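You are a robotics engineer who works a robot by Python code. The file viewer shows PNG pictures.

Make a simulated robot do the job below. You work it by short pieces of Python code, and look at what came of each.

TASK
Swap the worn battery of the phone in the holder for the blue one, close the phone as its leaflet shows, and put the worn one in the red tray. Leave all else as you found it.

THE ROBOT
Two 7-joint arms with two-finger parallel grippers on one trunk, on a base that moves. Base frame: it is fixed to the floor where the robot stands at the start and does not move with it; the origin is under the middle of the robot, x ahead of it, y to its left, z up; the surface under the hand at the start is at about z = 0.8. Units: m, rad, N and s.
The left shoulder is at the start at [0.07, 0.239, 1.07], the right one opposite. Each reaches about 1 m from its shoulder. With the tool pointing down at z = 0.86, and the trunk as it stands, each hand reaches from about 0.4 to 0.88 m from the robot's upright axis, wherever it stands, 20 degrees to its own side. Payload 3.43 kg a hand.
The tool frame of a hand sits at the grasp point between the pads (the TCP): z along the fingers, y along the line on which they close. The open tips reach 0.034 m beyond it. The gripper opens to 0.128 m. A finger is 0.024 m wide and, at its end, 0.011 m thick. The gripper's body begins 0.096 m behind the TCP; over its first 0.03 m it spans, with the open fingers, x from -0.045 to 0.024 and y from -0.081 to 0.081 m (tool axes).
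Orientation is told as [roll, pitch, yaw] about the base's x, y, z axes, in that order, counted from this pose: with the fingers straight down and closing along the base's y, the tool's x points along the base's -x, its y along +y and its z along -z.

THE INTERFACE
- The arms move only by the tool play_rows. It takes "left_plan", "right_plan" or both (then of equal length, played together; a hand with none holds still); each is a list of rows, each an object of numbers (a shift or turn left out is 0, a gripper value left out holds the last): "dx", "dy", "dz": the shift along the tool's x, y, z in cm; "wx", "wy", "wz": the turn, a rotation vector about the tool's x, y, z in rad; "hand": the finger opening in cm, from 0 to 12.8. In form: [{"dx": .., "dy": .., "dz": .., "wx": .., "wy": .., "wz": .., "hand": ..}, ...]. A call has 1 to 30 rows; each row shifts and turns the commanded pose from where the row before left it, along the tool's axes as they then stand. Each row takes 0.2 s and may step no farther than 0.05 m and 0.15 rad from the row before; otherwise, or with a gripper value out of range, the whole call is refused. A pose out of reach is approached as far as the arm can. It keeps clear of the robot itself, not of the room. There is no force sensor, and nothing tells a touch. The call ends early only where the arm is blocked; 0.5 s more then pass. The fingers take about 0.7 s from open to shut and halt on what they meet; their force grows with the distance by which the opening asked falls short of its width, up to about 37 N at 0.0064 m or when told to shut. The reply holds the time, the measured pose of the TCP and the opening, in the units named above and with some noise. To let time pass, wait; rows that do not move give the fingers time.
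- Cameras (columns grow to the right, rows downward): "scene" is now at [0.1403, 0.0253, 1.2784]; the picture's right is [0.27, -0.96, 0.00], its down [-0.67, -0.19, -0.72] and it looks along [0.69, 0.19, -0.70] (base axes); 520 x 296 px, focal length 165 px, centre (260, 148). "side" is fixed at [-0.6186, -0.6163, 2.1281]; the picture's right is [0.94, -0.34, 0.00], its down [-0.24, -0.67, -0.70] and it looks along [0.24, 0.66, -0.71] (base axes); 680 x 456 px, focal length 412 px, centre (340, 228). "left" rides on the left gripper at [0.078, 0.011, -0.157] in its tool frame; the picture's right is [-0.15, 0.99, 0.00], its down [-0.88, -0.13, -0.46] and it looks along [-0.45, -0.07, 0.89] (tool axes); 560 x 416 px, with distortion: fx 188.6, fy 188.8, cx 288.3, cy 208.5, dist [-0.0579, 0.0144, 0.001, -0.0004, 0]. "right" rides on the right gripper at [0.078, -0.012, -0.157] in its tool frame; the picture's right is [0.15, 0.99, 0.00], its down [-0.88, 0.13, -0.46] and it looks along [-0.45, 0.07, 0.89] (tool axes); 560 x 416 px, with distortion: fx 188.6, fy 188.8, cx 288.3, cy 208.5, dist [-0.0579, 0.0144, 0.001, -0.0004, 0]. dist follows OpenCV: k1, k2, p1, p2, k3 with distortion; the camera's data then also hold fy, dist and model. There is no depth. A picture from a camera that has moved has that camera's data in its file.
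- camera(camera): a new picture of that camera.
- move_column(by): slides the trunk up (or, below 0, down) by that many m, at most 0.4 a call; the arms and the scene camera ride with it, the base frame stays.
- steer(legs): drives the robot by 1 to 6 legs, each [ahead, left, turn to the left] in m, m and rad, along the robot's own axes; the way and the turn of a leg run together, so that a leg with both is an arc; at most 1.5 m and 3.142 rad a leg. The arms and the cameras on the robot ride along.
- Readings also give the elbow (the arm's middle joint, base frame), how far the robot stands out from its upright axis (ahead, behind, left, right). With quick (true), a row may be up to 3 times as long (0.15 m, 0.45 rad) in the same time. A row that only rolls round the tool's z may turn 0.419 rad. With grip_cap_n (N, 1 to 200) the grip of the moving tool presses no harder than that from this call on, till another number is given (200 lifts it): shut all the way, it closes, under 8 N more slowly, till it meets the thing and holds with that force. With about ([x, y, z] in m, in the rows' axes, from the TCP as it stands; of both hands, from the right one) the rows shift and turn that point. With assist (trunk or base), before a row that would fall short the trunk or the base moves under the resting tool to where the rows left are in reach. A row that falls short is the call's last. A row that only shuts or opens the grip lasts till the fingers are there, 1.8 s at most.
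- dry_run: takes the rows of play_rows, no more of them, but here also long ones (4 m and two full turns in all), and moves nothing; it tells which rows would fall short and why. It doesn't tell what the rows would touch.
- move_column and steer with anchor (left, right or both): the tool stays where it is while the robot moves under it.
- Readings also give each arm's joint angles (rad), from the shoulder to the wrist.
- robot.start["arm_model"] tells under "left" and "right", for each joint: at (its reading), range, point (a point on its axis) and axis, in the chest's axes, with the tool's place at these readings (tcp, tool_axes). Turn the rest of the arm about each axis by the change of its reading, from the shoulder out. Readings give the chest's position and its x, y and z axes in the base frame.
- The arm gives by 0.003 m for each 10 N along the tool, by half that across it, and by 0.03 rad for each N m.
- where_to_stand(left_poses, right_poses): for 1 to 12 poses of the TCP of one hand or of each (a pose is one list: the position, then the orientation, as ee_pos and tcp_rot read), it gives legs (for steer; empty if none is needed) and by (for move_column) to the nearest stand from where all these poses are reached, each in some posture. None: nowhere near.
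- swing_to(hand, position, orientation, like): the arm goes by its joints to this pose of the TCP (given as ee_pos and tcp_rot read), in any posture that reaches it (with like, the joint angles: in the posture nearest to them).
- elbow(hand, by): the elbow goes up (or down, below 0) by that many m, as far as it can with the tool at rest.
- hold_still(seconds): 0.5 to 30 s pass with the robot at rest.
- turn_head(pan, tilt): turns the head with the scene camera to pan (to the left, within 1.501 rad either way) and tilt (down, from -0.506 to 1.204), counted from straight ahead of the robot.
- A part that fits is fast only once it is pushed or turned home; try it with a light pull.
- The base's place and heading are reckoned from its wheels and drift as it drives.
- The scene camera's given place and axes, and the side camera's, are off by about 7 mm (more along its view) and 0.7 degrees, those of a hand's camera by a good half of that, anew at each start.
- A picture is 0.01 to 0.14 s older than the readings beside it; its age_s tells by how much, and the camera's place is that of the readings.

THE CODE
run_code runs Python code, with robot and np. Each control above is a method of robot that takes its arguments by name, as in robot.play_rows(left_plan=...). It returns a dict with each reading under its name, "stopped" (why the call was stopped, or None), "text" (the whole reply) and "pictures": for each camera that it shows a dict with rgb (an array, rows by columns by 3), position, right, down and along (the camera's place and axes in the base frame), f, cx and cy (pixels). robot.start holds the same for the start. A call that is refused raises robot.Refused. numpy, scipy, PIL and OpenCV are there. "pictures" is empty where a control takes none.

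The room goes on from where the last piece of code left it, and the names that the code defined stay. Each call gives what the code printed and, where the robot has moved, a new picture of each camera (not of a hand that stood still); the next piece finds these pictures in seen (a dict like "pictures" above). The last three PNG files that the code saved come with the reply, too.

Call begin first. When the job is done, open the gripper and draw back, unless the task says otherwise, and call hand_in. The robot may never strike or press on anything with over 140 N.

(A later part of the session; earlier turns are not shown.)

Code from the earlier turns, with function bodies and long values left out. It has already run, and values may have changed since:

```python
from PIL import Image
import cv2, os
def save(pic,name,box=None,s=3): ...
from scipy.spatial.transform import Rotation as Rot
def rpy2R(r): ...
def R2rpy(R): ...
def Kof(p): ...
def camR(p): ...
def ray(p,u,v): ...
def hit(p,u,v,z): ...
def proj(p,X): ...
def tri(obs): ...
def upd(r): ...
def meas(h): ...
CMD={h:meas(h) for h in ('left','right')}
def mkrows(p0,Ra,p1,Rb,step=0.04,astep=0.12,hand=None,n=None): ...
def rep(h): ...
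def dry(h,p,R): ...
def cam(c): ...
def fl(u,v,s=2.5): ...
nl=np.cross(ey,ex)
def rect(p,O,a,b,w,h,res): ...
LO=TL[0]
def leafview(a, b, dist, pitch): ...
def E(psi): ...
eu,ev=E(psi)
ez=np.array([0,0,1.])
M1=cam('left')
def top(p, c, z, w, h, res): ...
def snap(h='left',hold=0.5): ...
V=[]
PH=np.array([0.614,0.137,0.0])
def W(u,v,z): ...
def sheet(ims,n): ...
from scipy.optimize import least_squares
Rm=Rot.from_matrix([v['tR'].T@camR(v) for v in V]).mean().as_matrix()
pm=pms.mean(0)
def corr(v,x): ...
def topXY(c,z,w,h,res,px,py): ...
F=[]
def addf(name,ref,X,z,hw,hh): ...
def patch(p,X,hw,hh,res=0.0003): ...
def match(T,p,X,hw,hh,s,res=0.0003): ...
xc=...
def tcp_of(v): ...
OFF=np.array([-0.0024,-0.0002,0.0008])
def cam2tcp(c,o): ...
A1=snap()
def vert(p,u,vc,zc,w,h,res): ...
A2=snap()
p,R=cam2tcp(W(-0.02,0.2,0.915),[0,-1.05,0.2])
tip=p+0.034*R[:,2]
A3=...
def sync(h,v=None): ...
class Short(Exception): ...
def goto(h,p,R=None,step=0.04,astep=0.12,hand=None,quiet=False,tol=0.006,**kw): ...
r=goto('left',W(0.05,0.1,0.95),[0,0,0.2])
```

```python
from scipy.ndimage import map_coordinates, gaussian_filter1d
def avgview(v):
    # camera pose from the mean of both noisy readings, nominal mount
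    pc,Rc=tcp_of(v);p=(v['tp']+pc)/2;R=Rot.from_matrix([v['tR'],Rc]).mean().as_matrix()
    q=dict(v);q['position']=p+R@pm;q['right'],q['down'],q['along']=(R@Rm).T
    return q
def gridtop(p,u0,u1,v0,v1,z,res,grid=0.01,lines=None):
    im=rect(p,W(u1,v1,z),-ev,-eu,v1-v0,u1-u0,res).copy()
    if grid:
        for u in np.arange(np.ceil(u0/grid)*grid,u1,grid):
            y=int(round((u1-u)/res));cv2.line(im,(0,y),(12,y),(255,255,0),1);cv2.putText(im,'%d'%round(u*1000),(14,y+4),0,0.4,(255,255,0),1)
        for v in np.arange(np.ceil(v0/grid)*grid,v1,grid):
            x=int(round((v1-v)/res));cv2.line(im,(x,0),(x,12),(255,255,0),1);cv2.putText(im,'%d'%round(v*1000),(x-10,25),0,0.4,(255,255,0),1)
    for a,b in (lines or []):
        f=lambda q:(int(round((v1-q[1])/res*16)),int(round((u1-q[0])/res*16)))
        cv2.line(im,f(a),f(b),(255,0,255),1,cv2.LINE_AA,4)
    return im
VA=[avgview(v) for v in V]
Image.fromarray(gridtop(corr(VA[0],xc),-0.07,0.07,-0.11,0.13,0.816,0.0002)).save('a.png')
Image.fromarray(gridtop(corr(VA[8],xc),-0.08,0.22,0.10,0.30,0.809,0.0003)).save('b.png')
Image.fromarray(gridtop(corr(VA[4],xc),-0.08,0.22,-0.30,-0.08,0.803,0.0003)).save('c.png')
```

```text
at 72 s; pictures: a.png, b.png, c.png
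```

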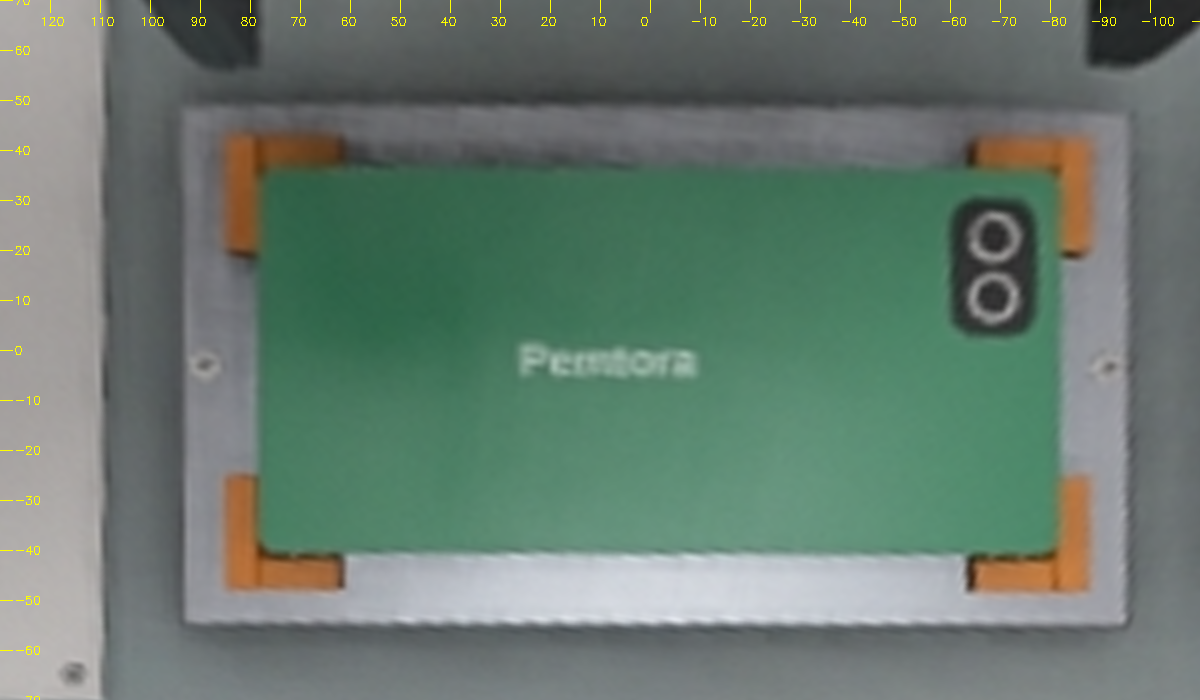

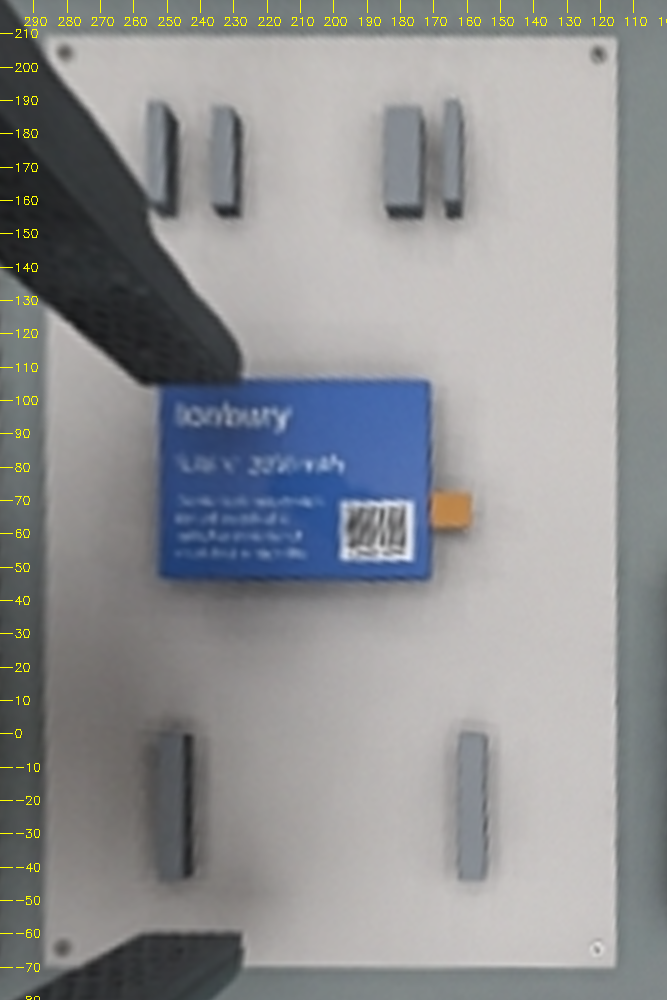

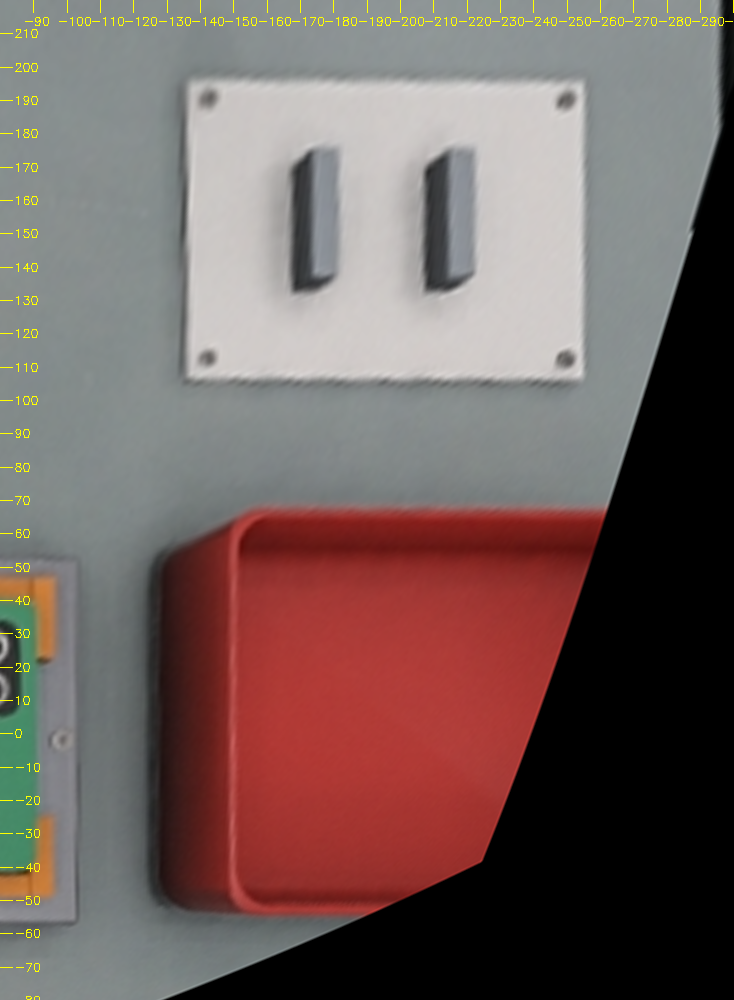

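```python
def fproj(p,X):
    Xc=(np.atleast_2d(X)-p['position'])@np.stack([p['right'],p['down'],p['along']],1)
    x=Xc[:,0]/Xc[:,2];y=Xc[:,1]/Xc[:,2];k1,k2,p1,p2,k3=p['dist'];r2=x*x+y*y;c=1+k1*r2+k2*r2*r2
    return np.stack([p['f']*(x*c+2*p1*x*y+p2*(r2+2*x*x))+p['cx'],p['fy']*(y*c+p1*(r2+2*y*y)+2*p2*x*y)+p['cy']],1)
def toolcam(x=None):
    q=dict(V[0]);q['position']=pm.copy();q['right'],q['down'],q['along']=Rm.T
    return corr(q,xc if x is None else x)
def fmask(v,dil=3):
    tc=toolcam();m=np.zeros((416,560),np.uint8);w=v['w']/2
    for s in(1,-1):
        pts=[[x,s*y,z] for x in(-.013,.013) for y,z in[(w,.035),(w+.012,.035),(w,-.096),(w+.026,-.096),(w+.017,-.01)]]
        cv2.fillConvexPoly(m,cv2.convexHull(np.round(fproj(tc,np.array(pts))).astype(np.int32)),1)
    cv2.fillPoly(m,[np.array([[90,340],[125,285],[460,250],[560,380],[560,416],[0,416]],np.int32)],1)
    m[:2]=1;m[-2:]=1;m[:,:3]=1;m[:,-3:]=1
    return cv2.dilate(m,np.ones((2*dil+1,2*dil+1),np.uint8))>0
def detect(vc,A,B,out,mask,search=2.0,spacing=2.5,ch=None,ming=6):
    # edge A-B (world); out = world direction to the outer side. returns list of (t, pixel, normal)
    if min((A-vc['position'])@vc['along'],(B-vc['position'])@vc['along'])<0.03: return None
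    L=np.linalg.norm(np.diff(fproj(vc,np.array([A,B])),axis=0));n=int(min(max(L/spacing,2),40))
    t=(np.arange(n)+.5)/n;X=A+t[:,None]*(B-A);uv=fproj(vc,X)
    d=fproj(vc,X+1e-4*(B-A)/np.linalg.norm(B-A))-uv;d/=np.linalg.norm(d,axis=1)[:,None];nn=np.stack([-d[:,1],d[:,0]],1)
    nn*=np.sign(((fproj(vc,X+1e-4*out)-uv)*nn).sum(1))[:,None]
    ok=(uv[:,0]>5)&(uv[:,0]<554)&(uv[:,1]>5)&(uv[:,1]<400)
    ok[ok]&=~mask[np.round(uv[ok,1]).astype(int),np.round(uv[ok,0]).astype(int)]
    if ok.sum()<1: return None
    t,uv,d,nn=t[ok],uv[ok],d[ok],nn[ok]
    s=np.arange(-search-1.5,search+1.51,0.125)
    G=uv[:,None,None,:]+s[None,:,None,None]*nn[:,None,None,:]+np.linspace(-1.2,1.2,5)[None,None,:,None]*d[:,None,None,:]
    img=vc['rgb'].astype(np.float32)
    pr=np.stack([map_coordinates(img[...,c],[G[...,1],G[...,0]],order=1,mode='nearest').mean(2) for c in range(3)],-1)
    g=gaussian_filter1d(pr,4,axis=1,order=1,mode='nearest')*8
    g=np.linalg.norm(g,axis=2)/1.732 if ch is None else -(g@np.array(ch,float))
    inn=np.abs(s)<=search;gi=np.where(inn[None],g,-1e9);j=gi.argmax(1);k=np.arange(len(j))
    a,b,c=g[k,j-1],g[k,j],g[k,j+1];ok=(b>=a)&(b>=c)&(b>ming)
    off=s[j]+0.125*(a-c)/(2*(a-2*b+c)-1e-9)
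    if ok.sum()<1: return None
    return t[ok],(uv+off[:,None]*nn)[ok],nn[ok]
# map: parameters and edges (axis of const coordinate, param, sign, z param, range of the other coord, height of side, channel)
MP=dict(psi=0.2,mz=.803,m_u0=-.072,m_u1=.215,m_v0=.115,m_v1=.290,n_u0=.106,n_u1=.196,n_v0=-.255,n_v1=-.136,
        oz=.816,o_u0=-.0477,o_u1=.0432,o_v0=-.088,o_v1=.085,oi_v0=-.0645,oi_v1=.0612,oi_u0=-.025,oi_u1=.0195,
        pz=.811,p_u0=-.0555,p_u1=.0505,p_v0=-.097,p_v1=.094,
        cz=.8207,c_u0=-.040,c_u1=.036,c_v0=-.081,c_v1=.077,bz=.8135,b_u0=.047,b_u1=.104,b_v0=.168,b_v1=.248)
LUM=[.33,.34,.33];ORG=[.7,0,-.7];GRN=[-.7,1,-.3];BLU=[-.7,0,.7]
ED=[]
def addbox(pre,z,hs,ch,m=0.004,grp='s'):
    for ax,o in(('u','v'),('v','u')):
        for i,sg in((0,-1),(1,1)):
            ED.append(dict(ax=ax,par=f'{pre}_{ax}{i}',sg=sg,z=z,rng=(MP[f'{pre}_{o}0']+m,MP[f'{pre}_{o}1']-m),hs=hs,ch=ch,grp=grp))
addbox('m','mz',.002,LUM);addbox('n','mz',.002,LUM);addbox('c','cz',.007,GRN,0.024,'c');addbox('b','bz',.004,BLU,0.003,'b')
for i,sg in((0,-1),(1,1)):
    for rng in((-.086,-.0665),(.063,.083)): ED.append(dict(ax='u',par=f'o_u{i}',sg=sg,z='oz',rng=rng,hs=.005,ch=ORG,grp='s'))
    for rng in((-.046,-.027),(.0215,.0415)): ED.append(dict(ax='v',par=f'o_v{i}',sg=sg,z='oz',rng=rng,hs=.005,ch=ORG,grp='s'))
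def Wp(M,u,v,z):
    a,b=E(M['psi']);return PH+np.multiply.outer(u,a)+np.multiply.outer(v,b)+np.multiply.outer(z,ez)
def edge3(M,e,t):
    o=e['rng'][0]+t*(e['rng'][1]-e['rng'][0]);c=M[e['par']]+0*o;z=M[e['z']]+0*o
    return Wp(M,c,o,z) if e['ax']=='u' else Wp(M,o,c,z)
def getedges(vc,M,grps,search,extra=None):
    mask=fmask(vc);o=[]
    if extra is not None: mask=mask|extra
    for e in ED:
        if e['grp'] not in grps: continue
        A,B=edge3(M,e,np.array([0.,1]));out=(eu if e['ax']=='u' else ev)*e['sg']
        if (vc['position']-A)@out>0.03*(vc['position'][2]-A[2])*0.002/e['hs']*5: continue
        d=detect(vc,A,B,out,mask,search,ch=e['ch'])
        if d is not None: o.append((e,)+d)
    return o
def vpose(v,x6):
    q=dict(v);R=Rot.from_rotvec(x6[3:]).as_matrix()
    q['position']=v['tp']+x6[:3]+R@(v['position']-v['tp'])
    for k in('right','down','along'): q[k]=R@v[k]
    return q
def eres(vc,M,ob):
    if not ob: return np.zeros(0)
    X=np.concatenate([edge3(M,e,t) for e,t,uv,nn in ob]);uv=np.concatenate([o[2] for o in ob]);nn=np.concatenate([o[3] for o in ob])
    return ((fproj(vc,X)-uv)*nn).sum(1)
SIG=np.array([.0004]*3+[.0008]*3)
keys=[k for k in MP if not k.startswith('oi') and not k.startswith('p_') and k!='pz']
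NV=16;XV=np.zeros((NV,6))
F2=[f for f in F if f['n'] not in('sL','sR')]
for it,srch in enumerate([3,2,1.5]):
    OB=[];FO=[]
    for i in range(NV):
        vc=vpose(corr(VA[i],xc),XV[i]);OB.append(getedges(vc,MP,'scb',srch));fo=[];mk=fmask(vc,6)
        for k,f in enumerate(F2):
            rc=corr(f['ref'],xc);T=patch(rc,hit(rc,*f['uv'],f['X'][2]),f['hw'],f['hh']);uv=proj(vc,f['X'])[0]
            if (f['X']-vc['position'])@vc['along']<0.05 or not(10<uv[0]<550 and 8<uv[1]<270) or mk[int(uv[1]),int(uv[0])]: continue
            Xm,sc=match(T,vc,f['X'],f['hw'],f['hh'],0.003)
            if sc>0.85: fo.append((k,proj(vc,Xm)[0]))
        FO.append(fo)
    nk=len(keys);nf=len(F2)*3;x0m=np.array([MP[k] for k in keys])
    def res_(x):
        M=dict(MP);M.update(zip(keys,x[6:6+nk]));Xs=x[6+nk:6+nk+nf].reshape(-1,3);xv=x[6+nk+nf:].reshape(-1,6);o=[]
        for i in range(NV):
            vc=vpose(corr(VA[i],x[:6]),xv[i]);r=eres(vc,M,OB[i])/0.4;o.append(r/(1+r*r*2)**.25)
            if FO[i]: o.append(((fproj(vc,Xs[[k for k,_ in FO[i]]])-np.array([u for _,u in FO[i]]))/0.15).ravel())
        return np.concatenate(o+[(x[6:6+nk]-x0m)/0.01,(xv/SIG).ravel()])
    so=least_squares(res_,np.r_[xc,x0m,np.concatenate([f['X'] for f in F2]),XV.ravel()],x_scale=0.001,max_nfev=8)
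    xc=so.x[:6];MP.update(zip(keys,so.x[6:6+nk]));XV=so.x[6+nk+nf:].reshape(-1,6)
    for k,f in enumerate(F2): f['X']=so.x[6+nk:6+nk+nf].reshape(-1,3)[k]
    er=np.concatenate([eres(vpose(corr(VA[i],xc),XV[i]),MP,OB[i]) for i in range(NV)])
    print(len(er),np.median(abs(er)),xc,(XV*1000).std(0))
print({k:round(float(v),4) for k,v in MP.items()})
print('sd',np.sqrt(np.diag(np.linalg.inv(so.jac.T@so.jac)))[:6+nk]*1000)
for f in F2: print(f['n'],f['X'])
```

```text
3362 0.052845983054463766 [ 0.0035 -0.0059  0.0004  0.0029 -0.0049  0.0008] [0.4191 0.2967 0.4386 0.5196 0.3578 0.5405]
3353 0.05271040313917356 [ 0.0035 -0.0059  0.0004  0.0029 -0.005   0.0009] [0.4193 0.2968 0.4384 0.5162 0.361  0.554 ]
3354 0.05261758049567021 [ 0.0035 -0.0059  0.0004  0.0029 -0.005   0.0009] [0.4195 0.2971 0.4385 0.5182 0.3613 0.5503]
{'psi': 0.1957, 'mz': 0.8026, 'm_u0': -0.0727, 'm_u1': 0.2137, 'm_v0': 0.1148, 'm_v1': 0.2905, 'n_u0': 0.106, 'n_u1': 0.1968, 'n_v0': -0.256, 'n_v1': -0.136, 'oz': 0.8163, 'o_u0': -0.0482, 'o_u1': 0.0424, 'o_v0': -0.0875, 'o_v1': 0.085, 'oi_v0': -0.0645, 'oi_v1': 0.0612, 'oi_u0': -0.025, 'oi_u1': 0.0195, 'pz': 0.811, 'p_u0': -0.0555, 'p_u1': 0.0505, 'p_v0': -0.097, 'p_v1': 0.094, 'cz': 0.8201, 'c_u0': -0.0407, 'c_u1': 0.0349, 'c_v0': -0.08, 'c_v1': 0.0775, 'bz': 0.813, 'b_u0': 0.0448, 'b_u1': 0.1033, 'b_v0': 0.168, 'b_v1': 0.2505}
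sd [ 0.184   0.2673  0.4683  0.4318  0.6384  0.9036  1.0405  0.5601  0.2444  0.4939  0.1675  0.4927 10.      0.493   0.7984 10.      0.5165  0.2045
  0.1837  0.3798  0.1517  0.5065  0.1931  0.1767  0.3646  0.1508  0.5536  0.2171  0.2855 10.      0.4195]
lens [0.6421 0.0746 0.8206]
logo [0.6093 0.1448 0.8204]
qr [0.6355 0.3311 0.8136]
ion [0.6598 0.3788 0.8136]
m1 [0.7624 0.4559 0.8036]
m2 [0.7945 0.2957 0.803 ]
m3 [0.5247 0.2422 0.803 ]
at 72 s; pictures: none, as the robot has not moved
```

```python
psi=MP['psi'];eu,ev=E(psi)
du=(MP['c_u0']+MP['c_u1'])/2;dv=(MP['c_v0']+MP['c_v1'])/2
PH=PH+du*eu+dv*ev
for k in MP:
    if '_u' in k: MP[k]-=du
    if '_v' in k: MP[k]-=dv
for e in ED:
    s=dv if e['ax']=='u' else du; e['rng']=(e['rng'][0]-s,e['rng'][1]-s)
print(PH,{k:round(float(v),4) for k,v in MP.items()})
def UVZ(X): X=np.array(X)-PH; return np.stack([X@eu,X@ev,X@ez],-1)
YAW=psi+np.pi/2;RG=rpy2R([0,0,YAW])
def grip(h,w,n=1,**kw):
    r=upd(robot.play_rows(**{h+'_plan':[dict(hand=w*100)]*n},**kw));return r
goto('left',W(0.09,0.02,0.93),RG)
goto('left',W(0.09,0.02,0.90),RG)
FV=[]
for w in(0.128,0.09,0.06,0.02,0.0):
    grip('left',w);FV.append(snap());print(FV[-1]['w'])
tc=toolcam();ims=[]
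for v in FV:
    for s in(-1,1):
        c=fproj(tc,np.array([[0,s*v['w']/2,0.03]]))[0];x0,y0=int(c[0])-25,int(c[1])-22
        im=np.clip((v['rgb'][y0:y0+50,x0:x0+50]/255.)**0.6*255,0,255).astype(np.uint8)
        im=cv2.resize(im,None,fx=6,fy=6,interpolation=cv2.INTER_CUBIC)
        for X in[[.012,0,.034],[-.012,0,.034],[.012,.011,.034],[.012,0,0],[-.012,0,0]]:
            q=(fproj(tc,np.array([[X[0],s*(v['w']/2+X[1]),X[2]]]))[0]-[x0,y0]+.5)*6-.5
            cv2.circle(im,(int(round(q[0])),int(round(q[1]))),2,(255,0,0),-1)
        ims.append(im)
Image.fromarray(sheet(ims,4)).save('a.png')
```

```text
[0.6114 0.1352 0.    ] {'psi': 0.1957, 'mz': 0.8026, 'm_u0': -0.0698, 'm_u1': 0.2166, 'm_v0': 0.1161, 'm_v1': 0.2917, 'n_u0': 0.1089, 'n_u1': 0.1997, 'n_v0': -0.2548, 'n_v1': -0.1348, 'oz': 0.8163, 'o_u0': -0.0453, 'o_u1': 0.0453, 'o_v0': -0.0863, 'o_v1': 0.0863, 'oi_v0': -0.0633, 'oi_v1': 0.0624, 'oi_u0': -0.0221, 'oi_u1': 0.0224, 'pz': 0.811, 'p_u0': -0.0526, 'p_u1': 0.0534, 'p_v0': -0.0958, 'p_v1': 0.0952, 'cz': 0.8201, 'c_u0': -0.0378, 'c_u1': 0.0378, 'c_v0': -0.0788, 'c_v1': 0.0788, 'bz': 0.813, 'b_u0': 0.0477, 'b_u1': 0.1062, 'b_v0': 0.1692, 'b_v1': 0.2517}
left t 75.6 pos [0.6959 0.1717 0.9311] rpy [-0.004 -0.005  1.762] w 0.128 err mm [ 0.1 -0.7  1.1] ang [ 0.006 -0.003 -0.005] stop None
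left t 76.5 pos [0.695  0.1726 0.9021] rpy [ 0.002 -0.005  1.763] w 0.128 err mm [-0.8  0.2  2.1] ang [ 0.005  0.003 -0.003] stop None
0.128
0.0901
0.06
0.02
0.0
at 83 s; pictures: scene, left, side, a.png
```

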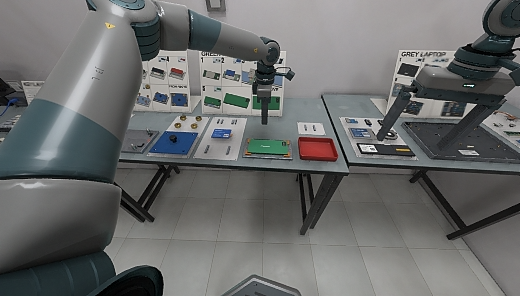

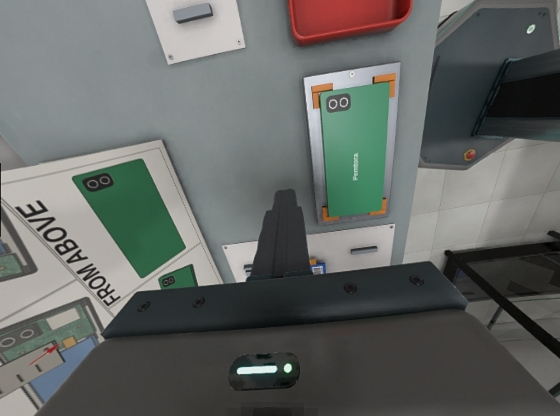

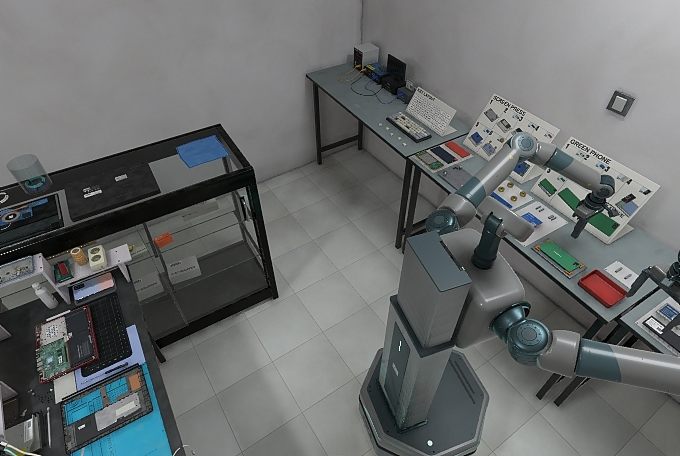

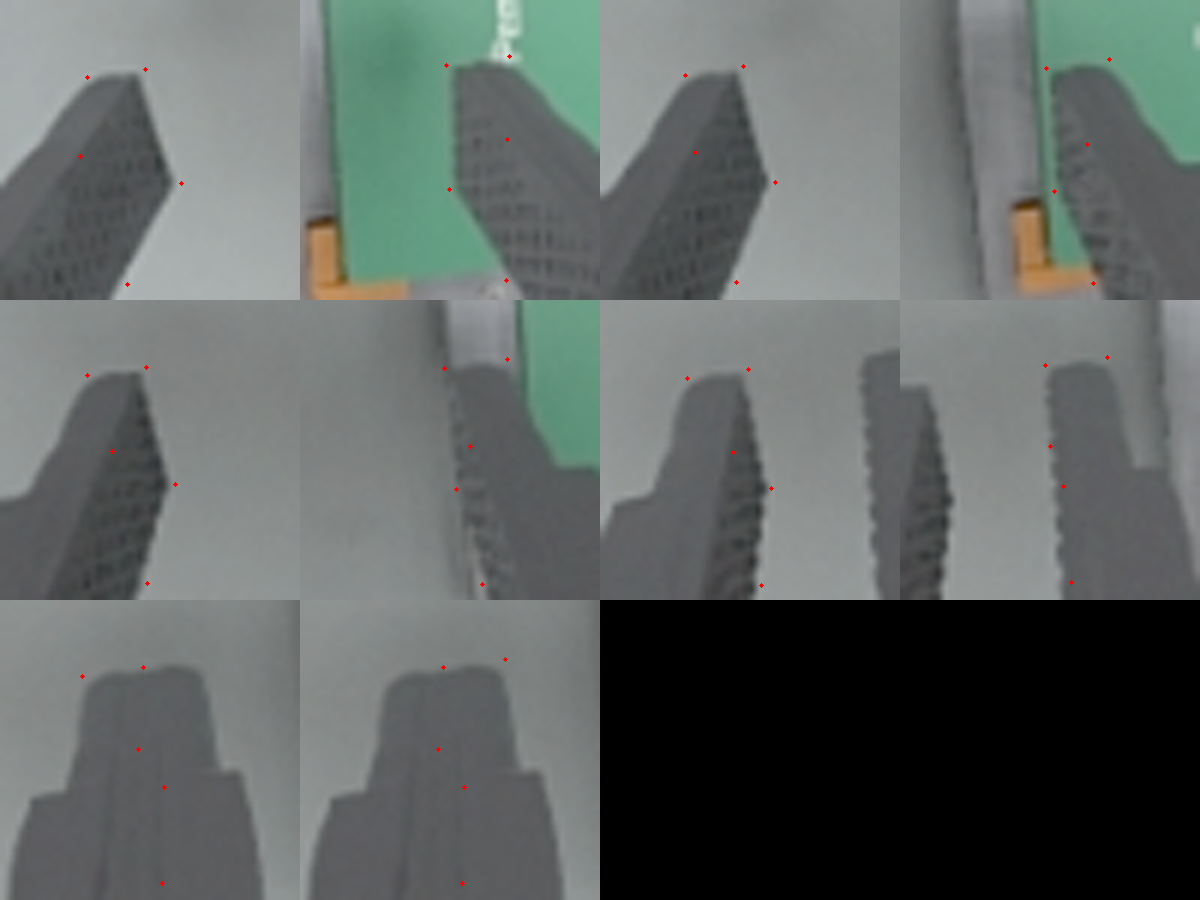

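```python
def loc(v,grps='s',extra=None,verbose=False):
    va=avgview(v);x=np.zeros(6);c0=corr(va,xc)
    for srch in(2.5,1.25):
        ob=getedges(vpose(c0,x),MP,grps,srch,extra)
        def f(x):
            r=eres(vpose(c0,x),MP,ob)/0.4
            return np.r_[r/(1+r*r*2)**.35,x/SIG]
        so=least_squares(f,x,x_scale=0.001);x=so.x
    vc=vpose(c0,x);tc=toolcam()
    R=camR(vc)@camR(tc).T;vc['P']=vc['position']-R@tc['position'];vc['R']=R
    vc['sd']=np.sqrt(np.diag(np.linalg.inv(so.jac.T@so.jac)))
    if verbose:
        er=eres(vc,MP,ob);print(' loc n',len(er),'med',np.median(abs(er)).round(2) if len(er) else None,'dx',(x*1000).round(1),'sd',(vc['sd']*1000).round(2))
    return vc
def Ruv(R):  # rotation error vs RG in table axes (mrad)
    w=Rot.from_matrix(R@RG.T).as_rotvec();return np.array([w@eu,w@ev,w[2]])*1000
def look(grps='s',extra=None,hold=0.5,quiet=False):
    vc=loc(snap('left',hold),grps,extra,not quiet)
    if not quiet: print(' TCP uvz',(UVZ(vc['P'])*1000).round(2),'rot',Ruv(vc['R']).round(1),'| cmd',(UVZ(CMD['left'][0])*1000).round(2),Ruv(CMD['left'][1]).round(1),'w',vc['w'])
    return vc
def nudge(du=0,dv=0,dz=0,w=(0,0,0),**kw):
    p,R=CMD['left'];wv=(w[0]*eu+w[1]*ev+w[2]*ez)/1000
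    kw.setdefault('quiet',True)
    return goto('left',p+(du*eu+dv*ev+dz*ez)/1000,Rot.from_rotvec(wv).as_matrix()@R,**kw)
def servo(uvz,R=None,grps='s',n=4,tol=0.3,atol=3,extra=None):
    R=RG if R is None else R
    for i in range(n+1):
        vc=look(grps,extra,quiet=True);e=np.array(uvz)-UVZ(vc['P'])*1000;w=Rot.from_matrix(R@vc['R'].T).as_rotvec()*1000;w=np.array([w@eu,w@ev,w[2]])
        print('  servo err',e.round(2),w.round(1))
        if (abs(e).max()<tol and abs(w).max()<atol) or i==n: break
        nudge(*e,w=w*(abs(w)>1.5))
    return vc
def Wm(u,v,z): return W(u/1000,v/1000,z/1000)
grip('left',0.09)
goto('left',Wm(0,0,890),RG)
goto('left',Wm(0,0,866),RG,step=0.01)
vc=servo([0,0,865],grps='sc')
vc=look('sc')
```

```text
left t 85.0 pos [0.6106 0.1357 0.8918] rpy [ 0.    -0.007  1.766] w 0.0894 err mm [-0.8  0.5  1.8] ang [ 0.007  0.001 -0.   ] stop None
left t 86.0 pos [0.6094 0.1337 0.8668] rpy [ 0.001 -0.007  1.764] w 0.0894 err mm [-2.  -1.5  0.8] ang [ 0.007  0.002 -0.002] stop None
  servo err [ 1.61 -0.09 -1.82] [-6.6 -1.6  3.2]
  servo err [-0.53  0.13  0.07] [ 2.7 -2.   4. ]
  servo err [ 0.05 -0.07 -0.05] [ 1.   6.  -4.7]
  servo err [-0.2  -0.23 -0.25] [-0.3 -4.1  2.7]
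  servo err [ 0.25  0.54 -0.31] [-0.9  3.5 -5.6]
 loc n 160 med 0.05 dx [-0.1  0.4  0.  -0.3 -0.4  0.4] sd [0.06 0.08 0.14 0.71 0.63 0.6 ]
 TCP uvz [ -0.24  -0.57 865.4 ] rot [ 0.9 -3.5  5.5] | cmd [  0.94  -0.26 863.94] [-3.9 -1.8  5.1] w 0.0894
at 91 s; pictures: scene, left, side
```

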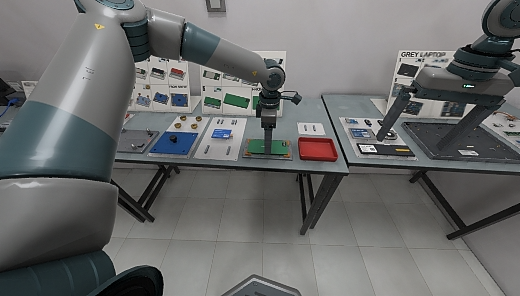

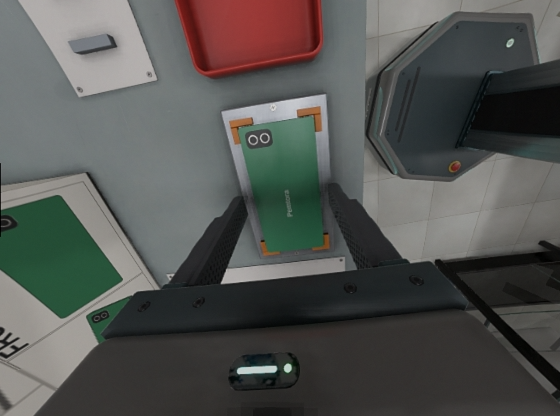

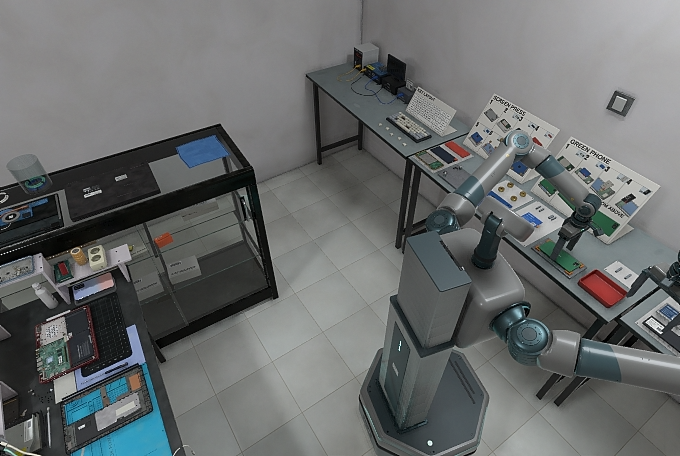

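```python
def servo(uvz,R=None,grps='s',n=4,tol=0.3,atol=3.5,extra=None,ga=0.55,axes=(1,1,1)):
    R=RG if R is None else R
    for i in range(n+1):
        vc=look(grps,extra,quiet=True);e=(np.array(uvz)-UVZ(vc['P'])*1000)*axes;w=Rot.from_matrix(R@vc['R'].T).as_rotvec()*1000;w=np.array([w@eu,w@ev,w[2]])
        print('  servo err',e.round(2),w.round(1))
        if (abs(e).max()<tol and abs(w).max()<atol) or i==n: break
        nudge(*(0.85*e),w=ga*w*(abs(w)>2))
    return vc
nudge(0,0,-15,step=0.005)
vc=servo([0,0,849.5],grps='sc')
for i in range(6):
    nudge(0,0,-1.0);vc=look('sc',quiet=True)
    z=UVZ(vc['P'])[2]*1000;zc=CMD['left'][0][2]*1000
    print(round(zc,2),round(z,2),round(z-zc,2),(UVZ(vc['P'])*1000).round(2),Ruv(vc['R']).round(1),round(vc['tp'][2]*1000,1))
```

```text
servo err [-0.   -0.2  -1.26] [-0.5  3.7 -5.1]
  servo err [ 0.1   0.6  -0.33] [-1.8  3.3  3.6]
  servo err [0.34 0.32 0.53] [-1.6  2.7  3.5]
  servo err [-0.35 -0.13  0.27] [-2.  -5.9 -4.6]
  servo err [-0.4  -0.26 -0.85] [-1.5 -3.9 -5.6]
847.27 849.09 1.82 [ -0.     0.15 849.09] [ 2.6 -1.5  4.3] 848.9
846.27 848.16 1.89 [ -0.22   0.37 848.16] [ 3.  -1.2  4.8] 848.0
845.27 847.26 1.99 [  0.6    0.73 847.26] [ 2.5 -1.2  4.5] 847.1
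844.27 845.16 0.89 [  0.09   0.49 845.16] [ 3.1 -1.2  5.1] 845.6
843.27 844.17 0.9 [ -0.18   0.71 844.17] [ 3.5 -1.6  4.9] 843.9
842.27 844.07 1.8 [  0.55   0.83 844.07] [ 2.  -0.4  4.9] 844.7
at 103 s; pictures: scene, left, side
```

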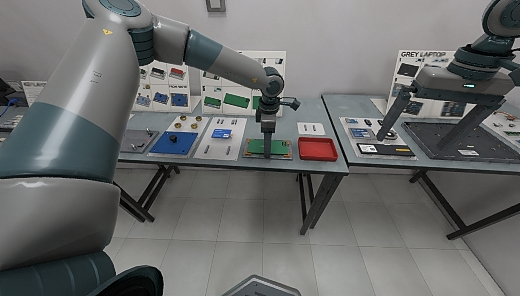

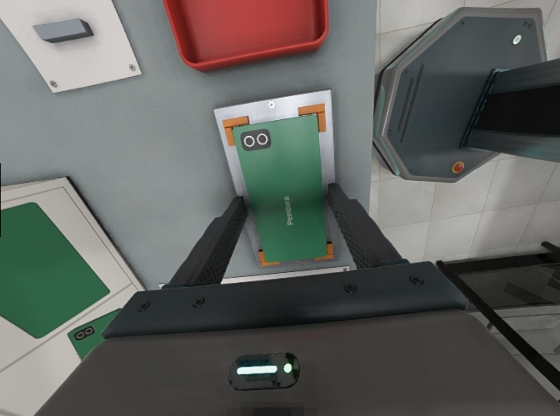

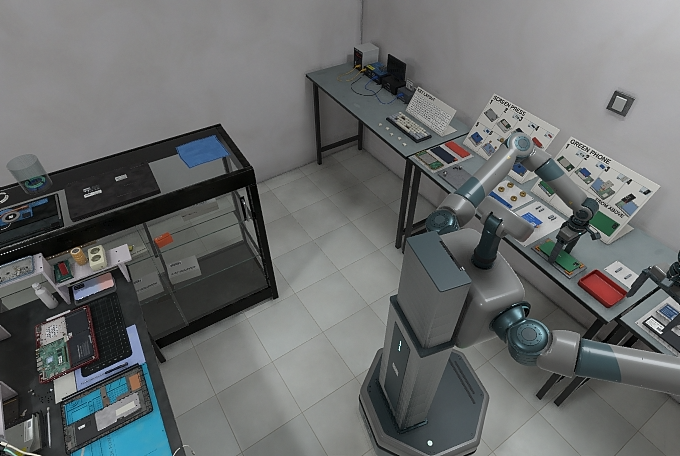

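```python
def stepz(d,n,grps='s',extra=None):
    for i in range(n):
        nudge(0,0,d);vc=look(grps,extra,quiet=True)
        z=UVZ(vc['P'])[2]*1000;zc=CMD['left'][0][2]*1000
        print('cmd %.2f z %.2f d %.2f'%(zc,z,z-zc),(UVZ(vc['P'])*1000).round(2),Ruv(vc['R']).round(1),round(vc['tp'][2]*1000,1),vc['w'],vc['q'])
    return vc
stepz(-1,2,'sc')
vc=stepz(1.5,4,'sc')
```

```text
cmd 841.27 z 844.05 d 2.78 [  0.56   0.88 844.05] [0.4 0.1 5.1] 844.7 0.0895 [2.011, 0.433, -2.199, 1.742, -1.215, 1.107, -0.272]
cmd 840.27 z 844.06 d 3.79 [  0.55   0.89 844.06] [0.2 0.  5.1] 844.7 0.0895 [2.011, 0.433, -2.197, 1.74, -1.215, 1.107, -0.274]
cmd 841.77 z 844.05 d 2.28 [  0.55   0.89 844.05] [0.4 0.1 5.1] 844.7 0.0895 [2.011, 0.433, -2.197, 1.742, -1.215, 1.107, -0.272]
cmd 843.27 z 844.18 d 0.91 [  0.16   1.21 844.18] [ 3.7 -0.4  5.3] 844.8 0.0897 [2.012, 0.433, -2.199, 1.744, -1.216, 1.107, -0.271]
cmd 844.77 z 846.20 d 1.43 [  0.44   0.33 846.2 ] [ 3.5 -1.6  5.2] 846.0 0.0897 [2.014, 0.431, -2.196, 1.742, -1.213, 1.112, -0.271]
cmd 846.27 z 847.42 d 1.15 [  0.19   0.6  847.42] [ 3.5 -0.9  5.2] 847.8 0.0897 [2.016, 0.433, -2.196, 1.744, -1.211, 1.112, -0.272]
at 110 s; pictures: scene, left, side
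```

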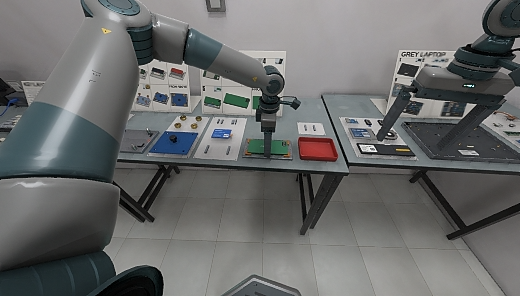

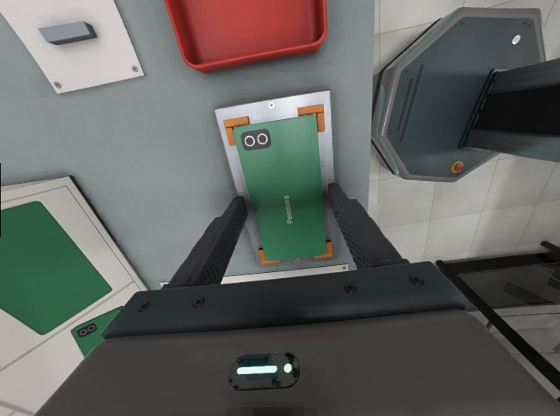

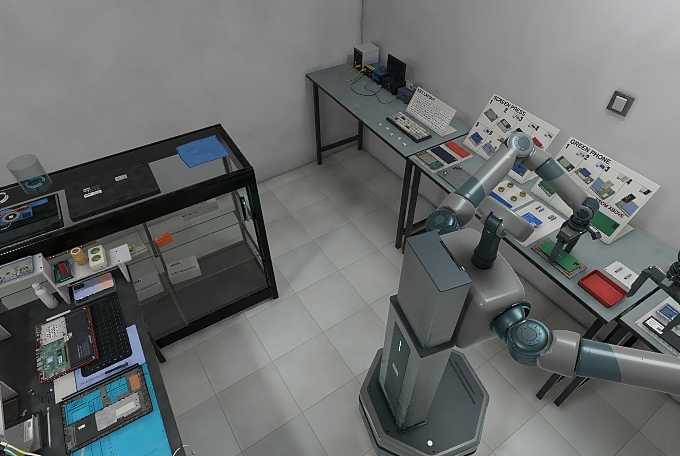

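```python
nudge(0,-0.4,0)
grip('left',0.082)
C0=look('sc')
grip('left',0.0,grip_cap_n=22)
C1=look('s')
vc=stepz(1.5,4,'s')
save(vc,'a.png',(190,70,390,290),5)
```

```text
loc n 140 med 0.06 dx [ 0.1  0.2 -0.5 -0.   0.3 -0.3] sd [0.06 0.07 0.13 0.71 0.61 0.58]
 TCP uvz [  0.03   0.17 847.57] rot [-4.5 -0.8  5.5] | cmd [  1.01  -0.16 846.27] [-5.   0.3  3.7] w 0.0815
 loc n 69 med 0.05 dx [ 0.1  0.2 -0.5 -0.   0.2 -0.2] sd [0.1  0.09 0.16 0.73 0.66 0.66]
 TCP uvz [ -0.17   0.06 847.59] rot [-4.4  1.9  0.2] | cmd [  1.01  -0.16 846.27] [-5.   0.3  3.7] w 0.0753
cmd 847.77 z 847.59 d -0.18 [ -0.17   0.06 847.59] [-4.4  1.9  0.2] 847.9 0.0753 [2.012, 0.438, -2.19, 1.744, -1.211, 1.11, -0.279]
cmd 849.27 z 850.61 d 1.34 [  0.37   0.59 850.61] [-4.   3.5  0.7] 850.6 0.0753 [2.016, 0.438, -2.187, 1.74, -1.204, 1.117, -0.286]
cmd 850.77 z 851.95 d 1.18 [  0.26   0.77 851.95] [-4.6  2.2  0. ] 851.8 0.0753 [2.019, 0.44, -2.187, 1.742, -1.204, 1.119, -0.283]
cmd 852.27 z 853.62 d 1.35 [  0.93   0.72 853.62] [-4.3  2.5  0.4] 854.7 0.0753 [2.019, 0.44, -2.185, 1.738, -1.203, 1.122, -0.286]
at 116 s; pictures: scene, left, side, a.png
```

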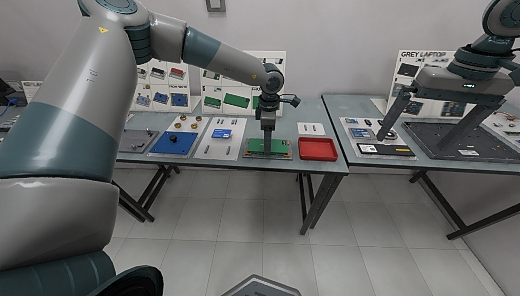

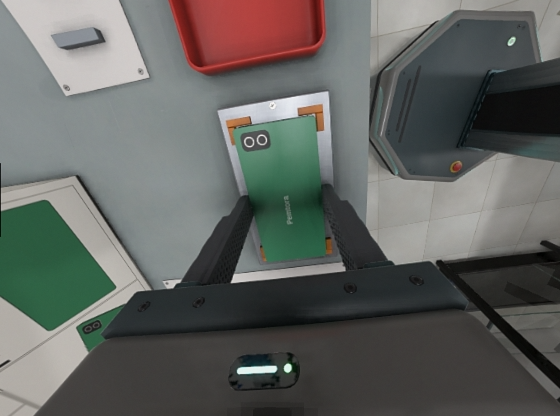

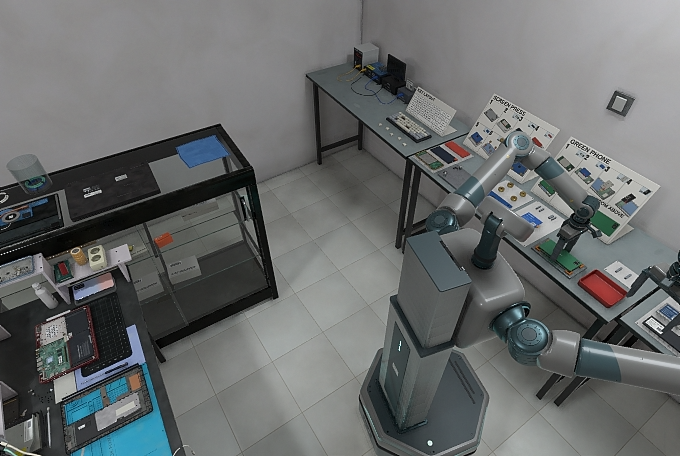

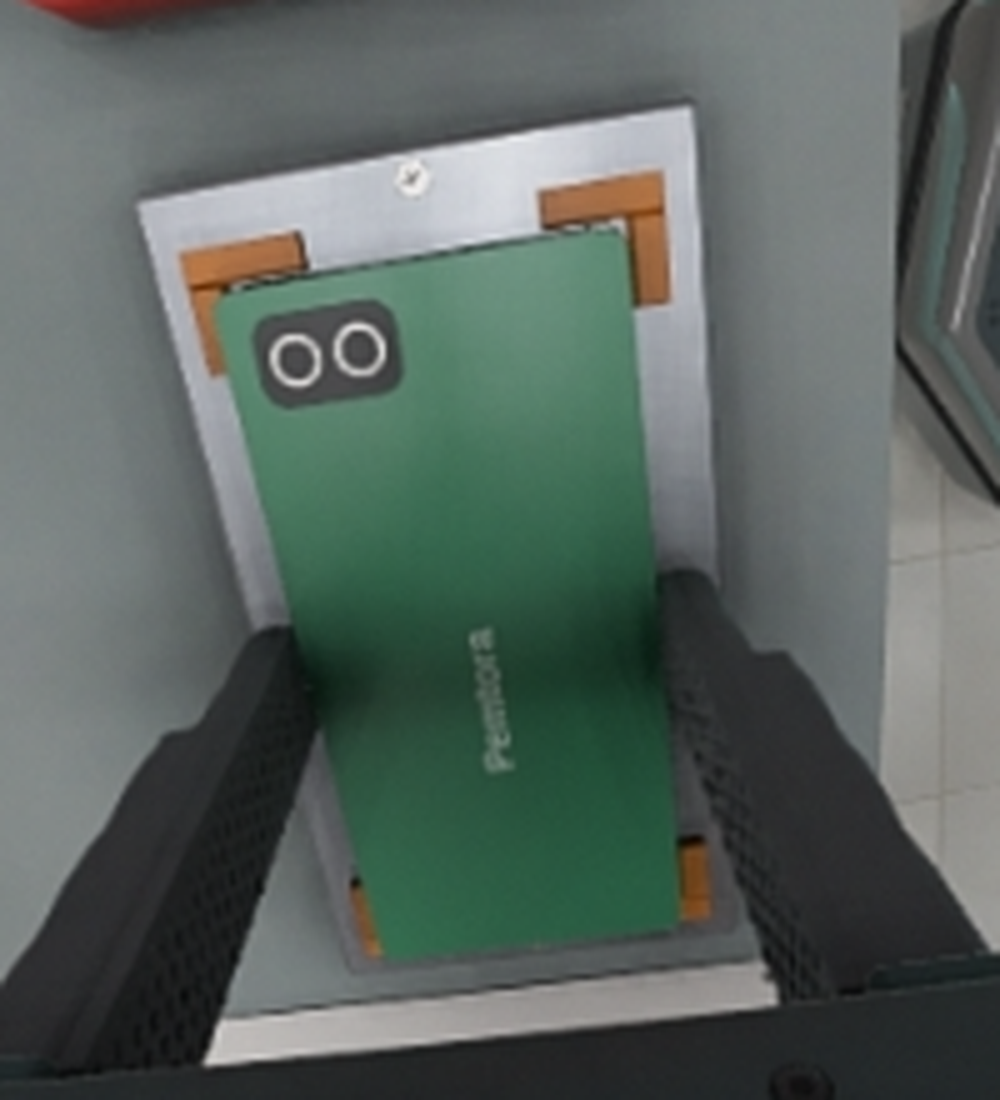

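```python
nudge(0,0,8,step=0.002)
nudge(0,0,30,step=0.006)
C2=look('s')
save(C2,'a.png',(190,70,390,290),5)
sc=cam('scene');save(sc,'b.png',(225,115,315,175),12)
```

```text
loc n 52 med 0.05 dx [ 0.7 -0.1  0.3 -0.2 -0.5  0.3] sd [0.21 0.12 0.27 0.77 0.73 0.74]
 TCP uvz [  0.2   -0.09 891.19] rot [-3.8  2.   1. ] | cmd [  1.01  -0.16 890.27] [-5.   0.3  3.7] w 0.0751
at 120 s; pictures: scene, left, side, a.png, b.png
```

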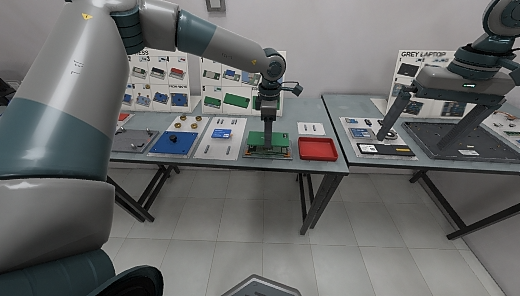

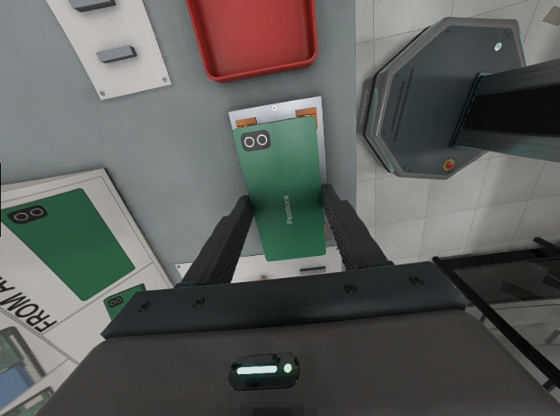

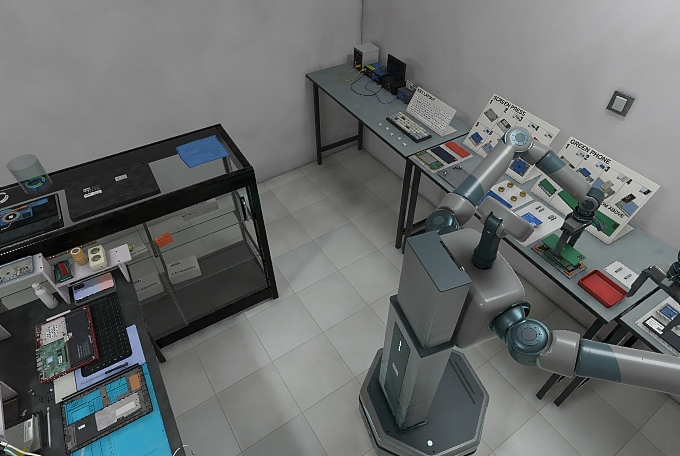

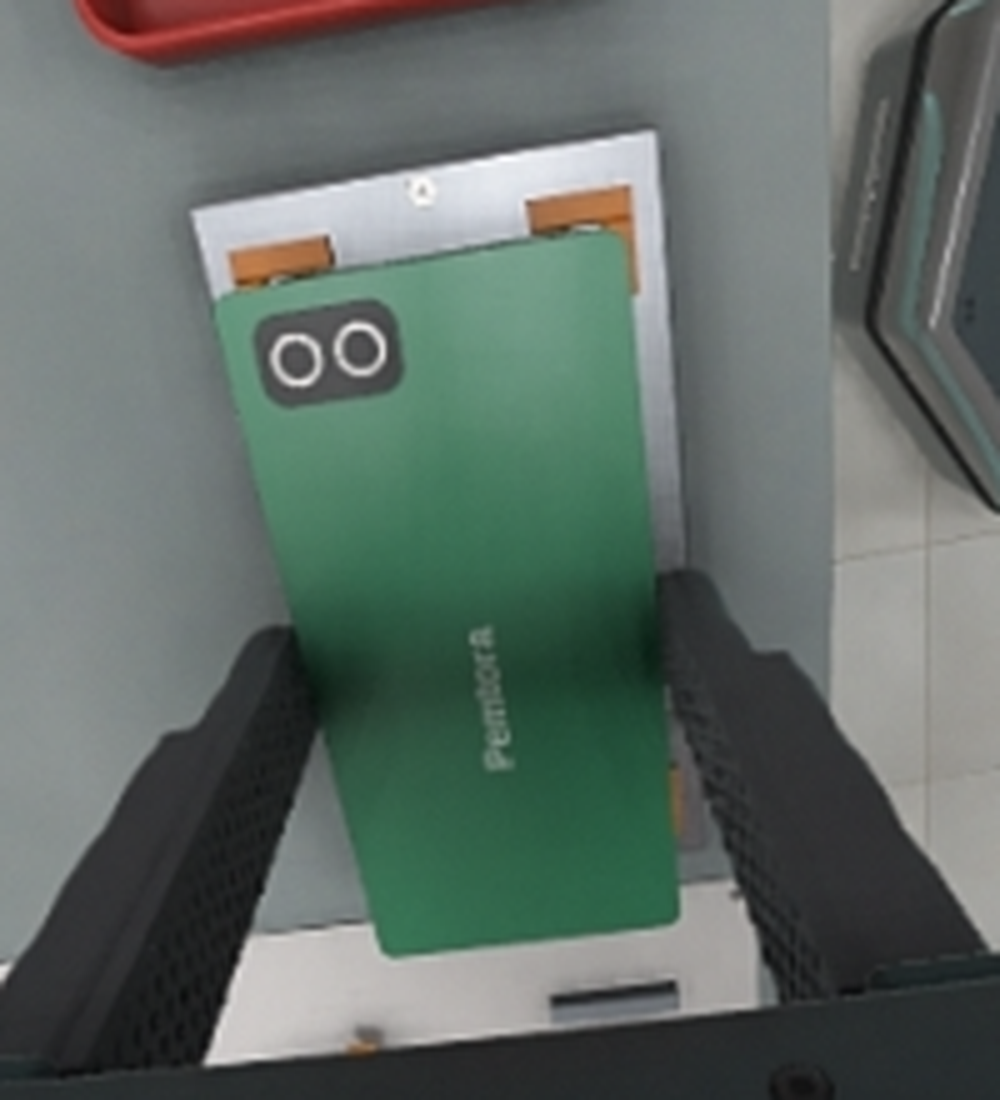

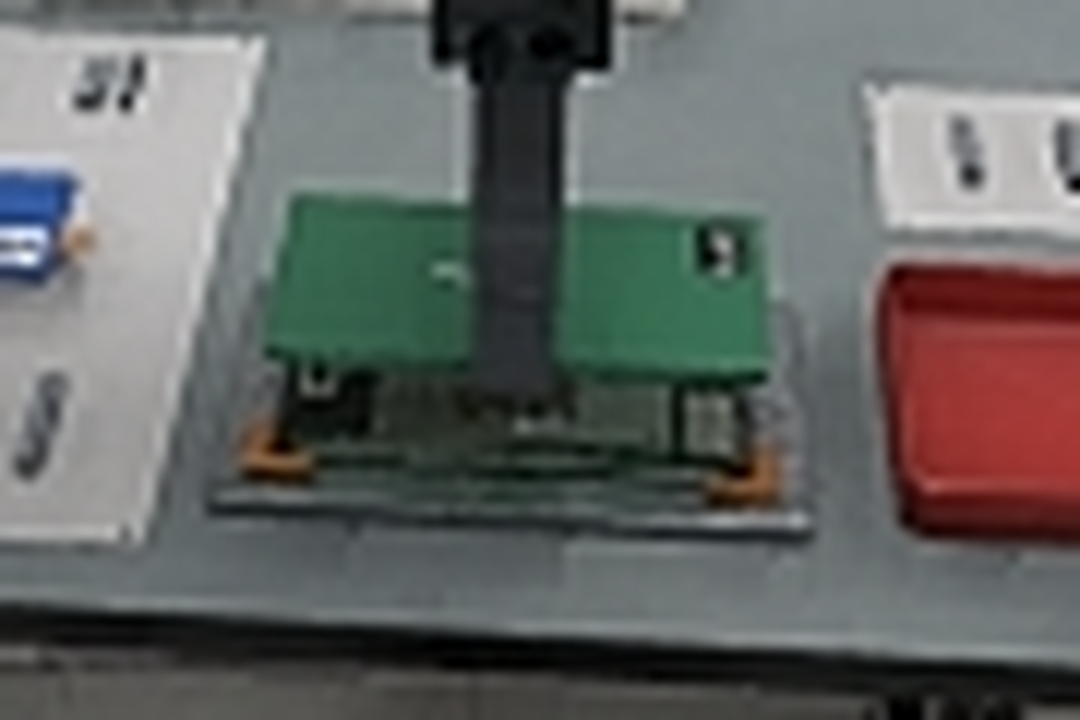

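```python
VC=[vpose(corr(VA[i],xc),XV[i]) for i in range(NV)]
def multi(views,u0,u1,v0,v1,z,res,n=2,lines=None):
    return sheet([gridtop(v,u0,u1,v0,v1,z,res,lines=lines) for v in views],n)
Image.fromarray(multi([VC[1],VC[2],VC[8],VC[9]],-0.06,0.02,0.14,0.27,0.809,0.0002)).save('a.png')
Image.fromarray(multi([corr(avgview(dict(M1,tp=tcp_of(M1)[0],tR=tcp_of(M1)[1])),xc),VC[15],VC[8],VC[9]],0.14,0.22,0.14,0.27,0.809,0.0002)).save('b.png')
```

```text
at 120 s; pictures: a.png, b.png
```

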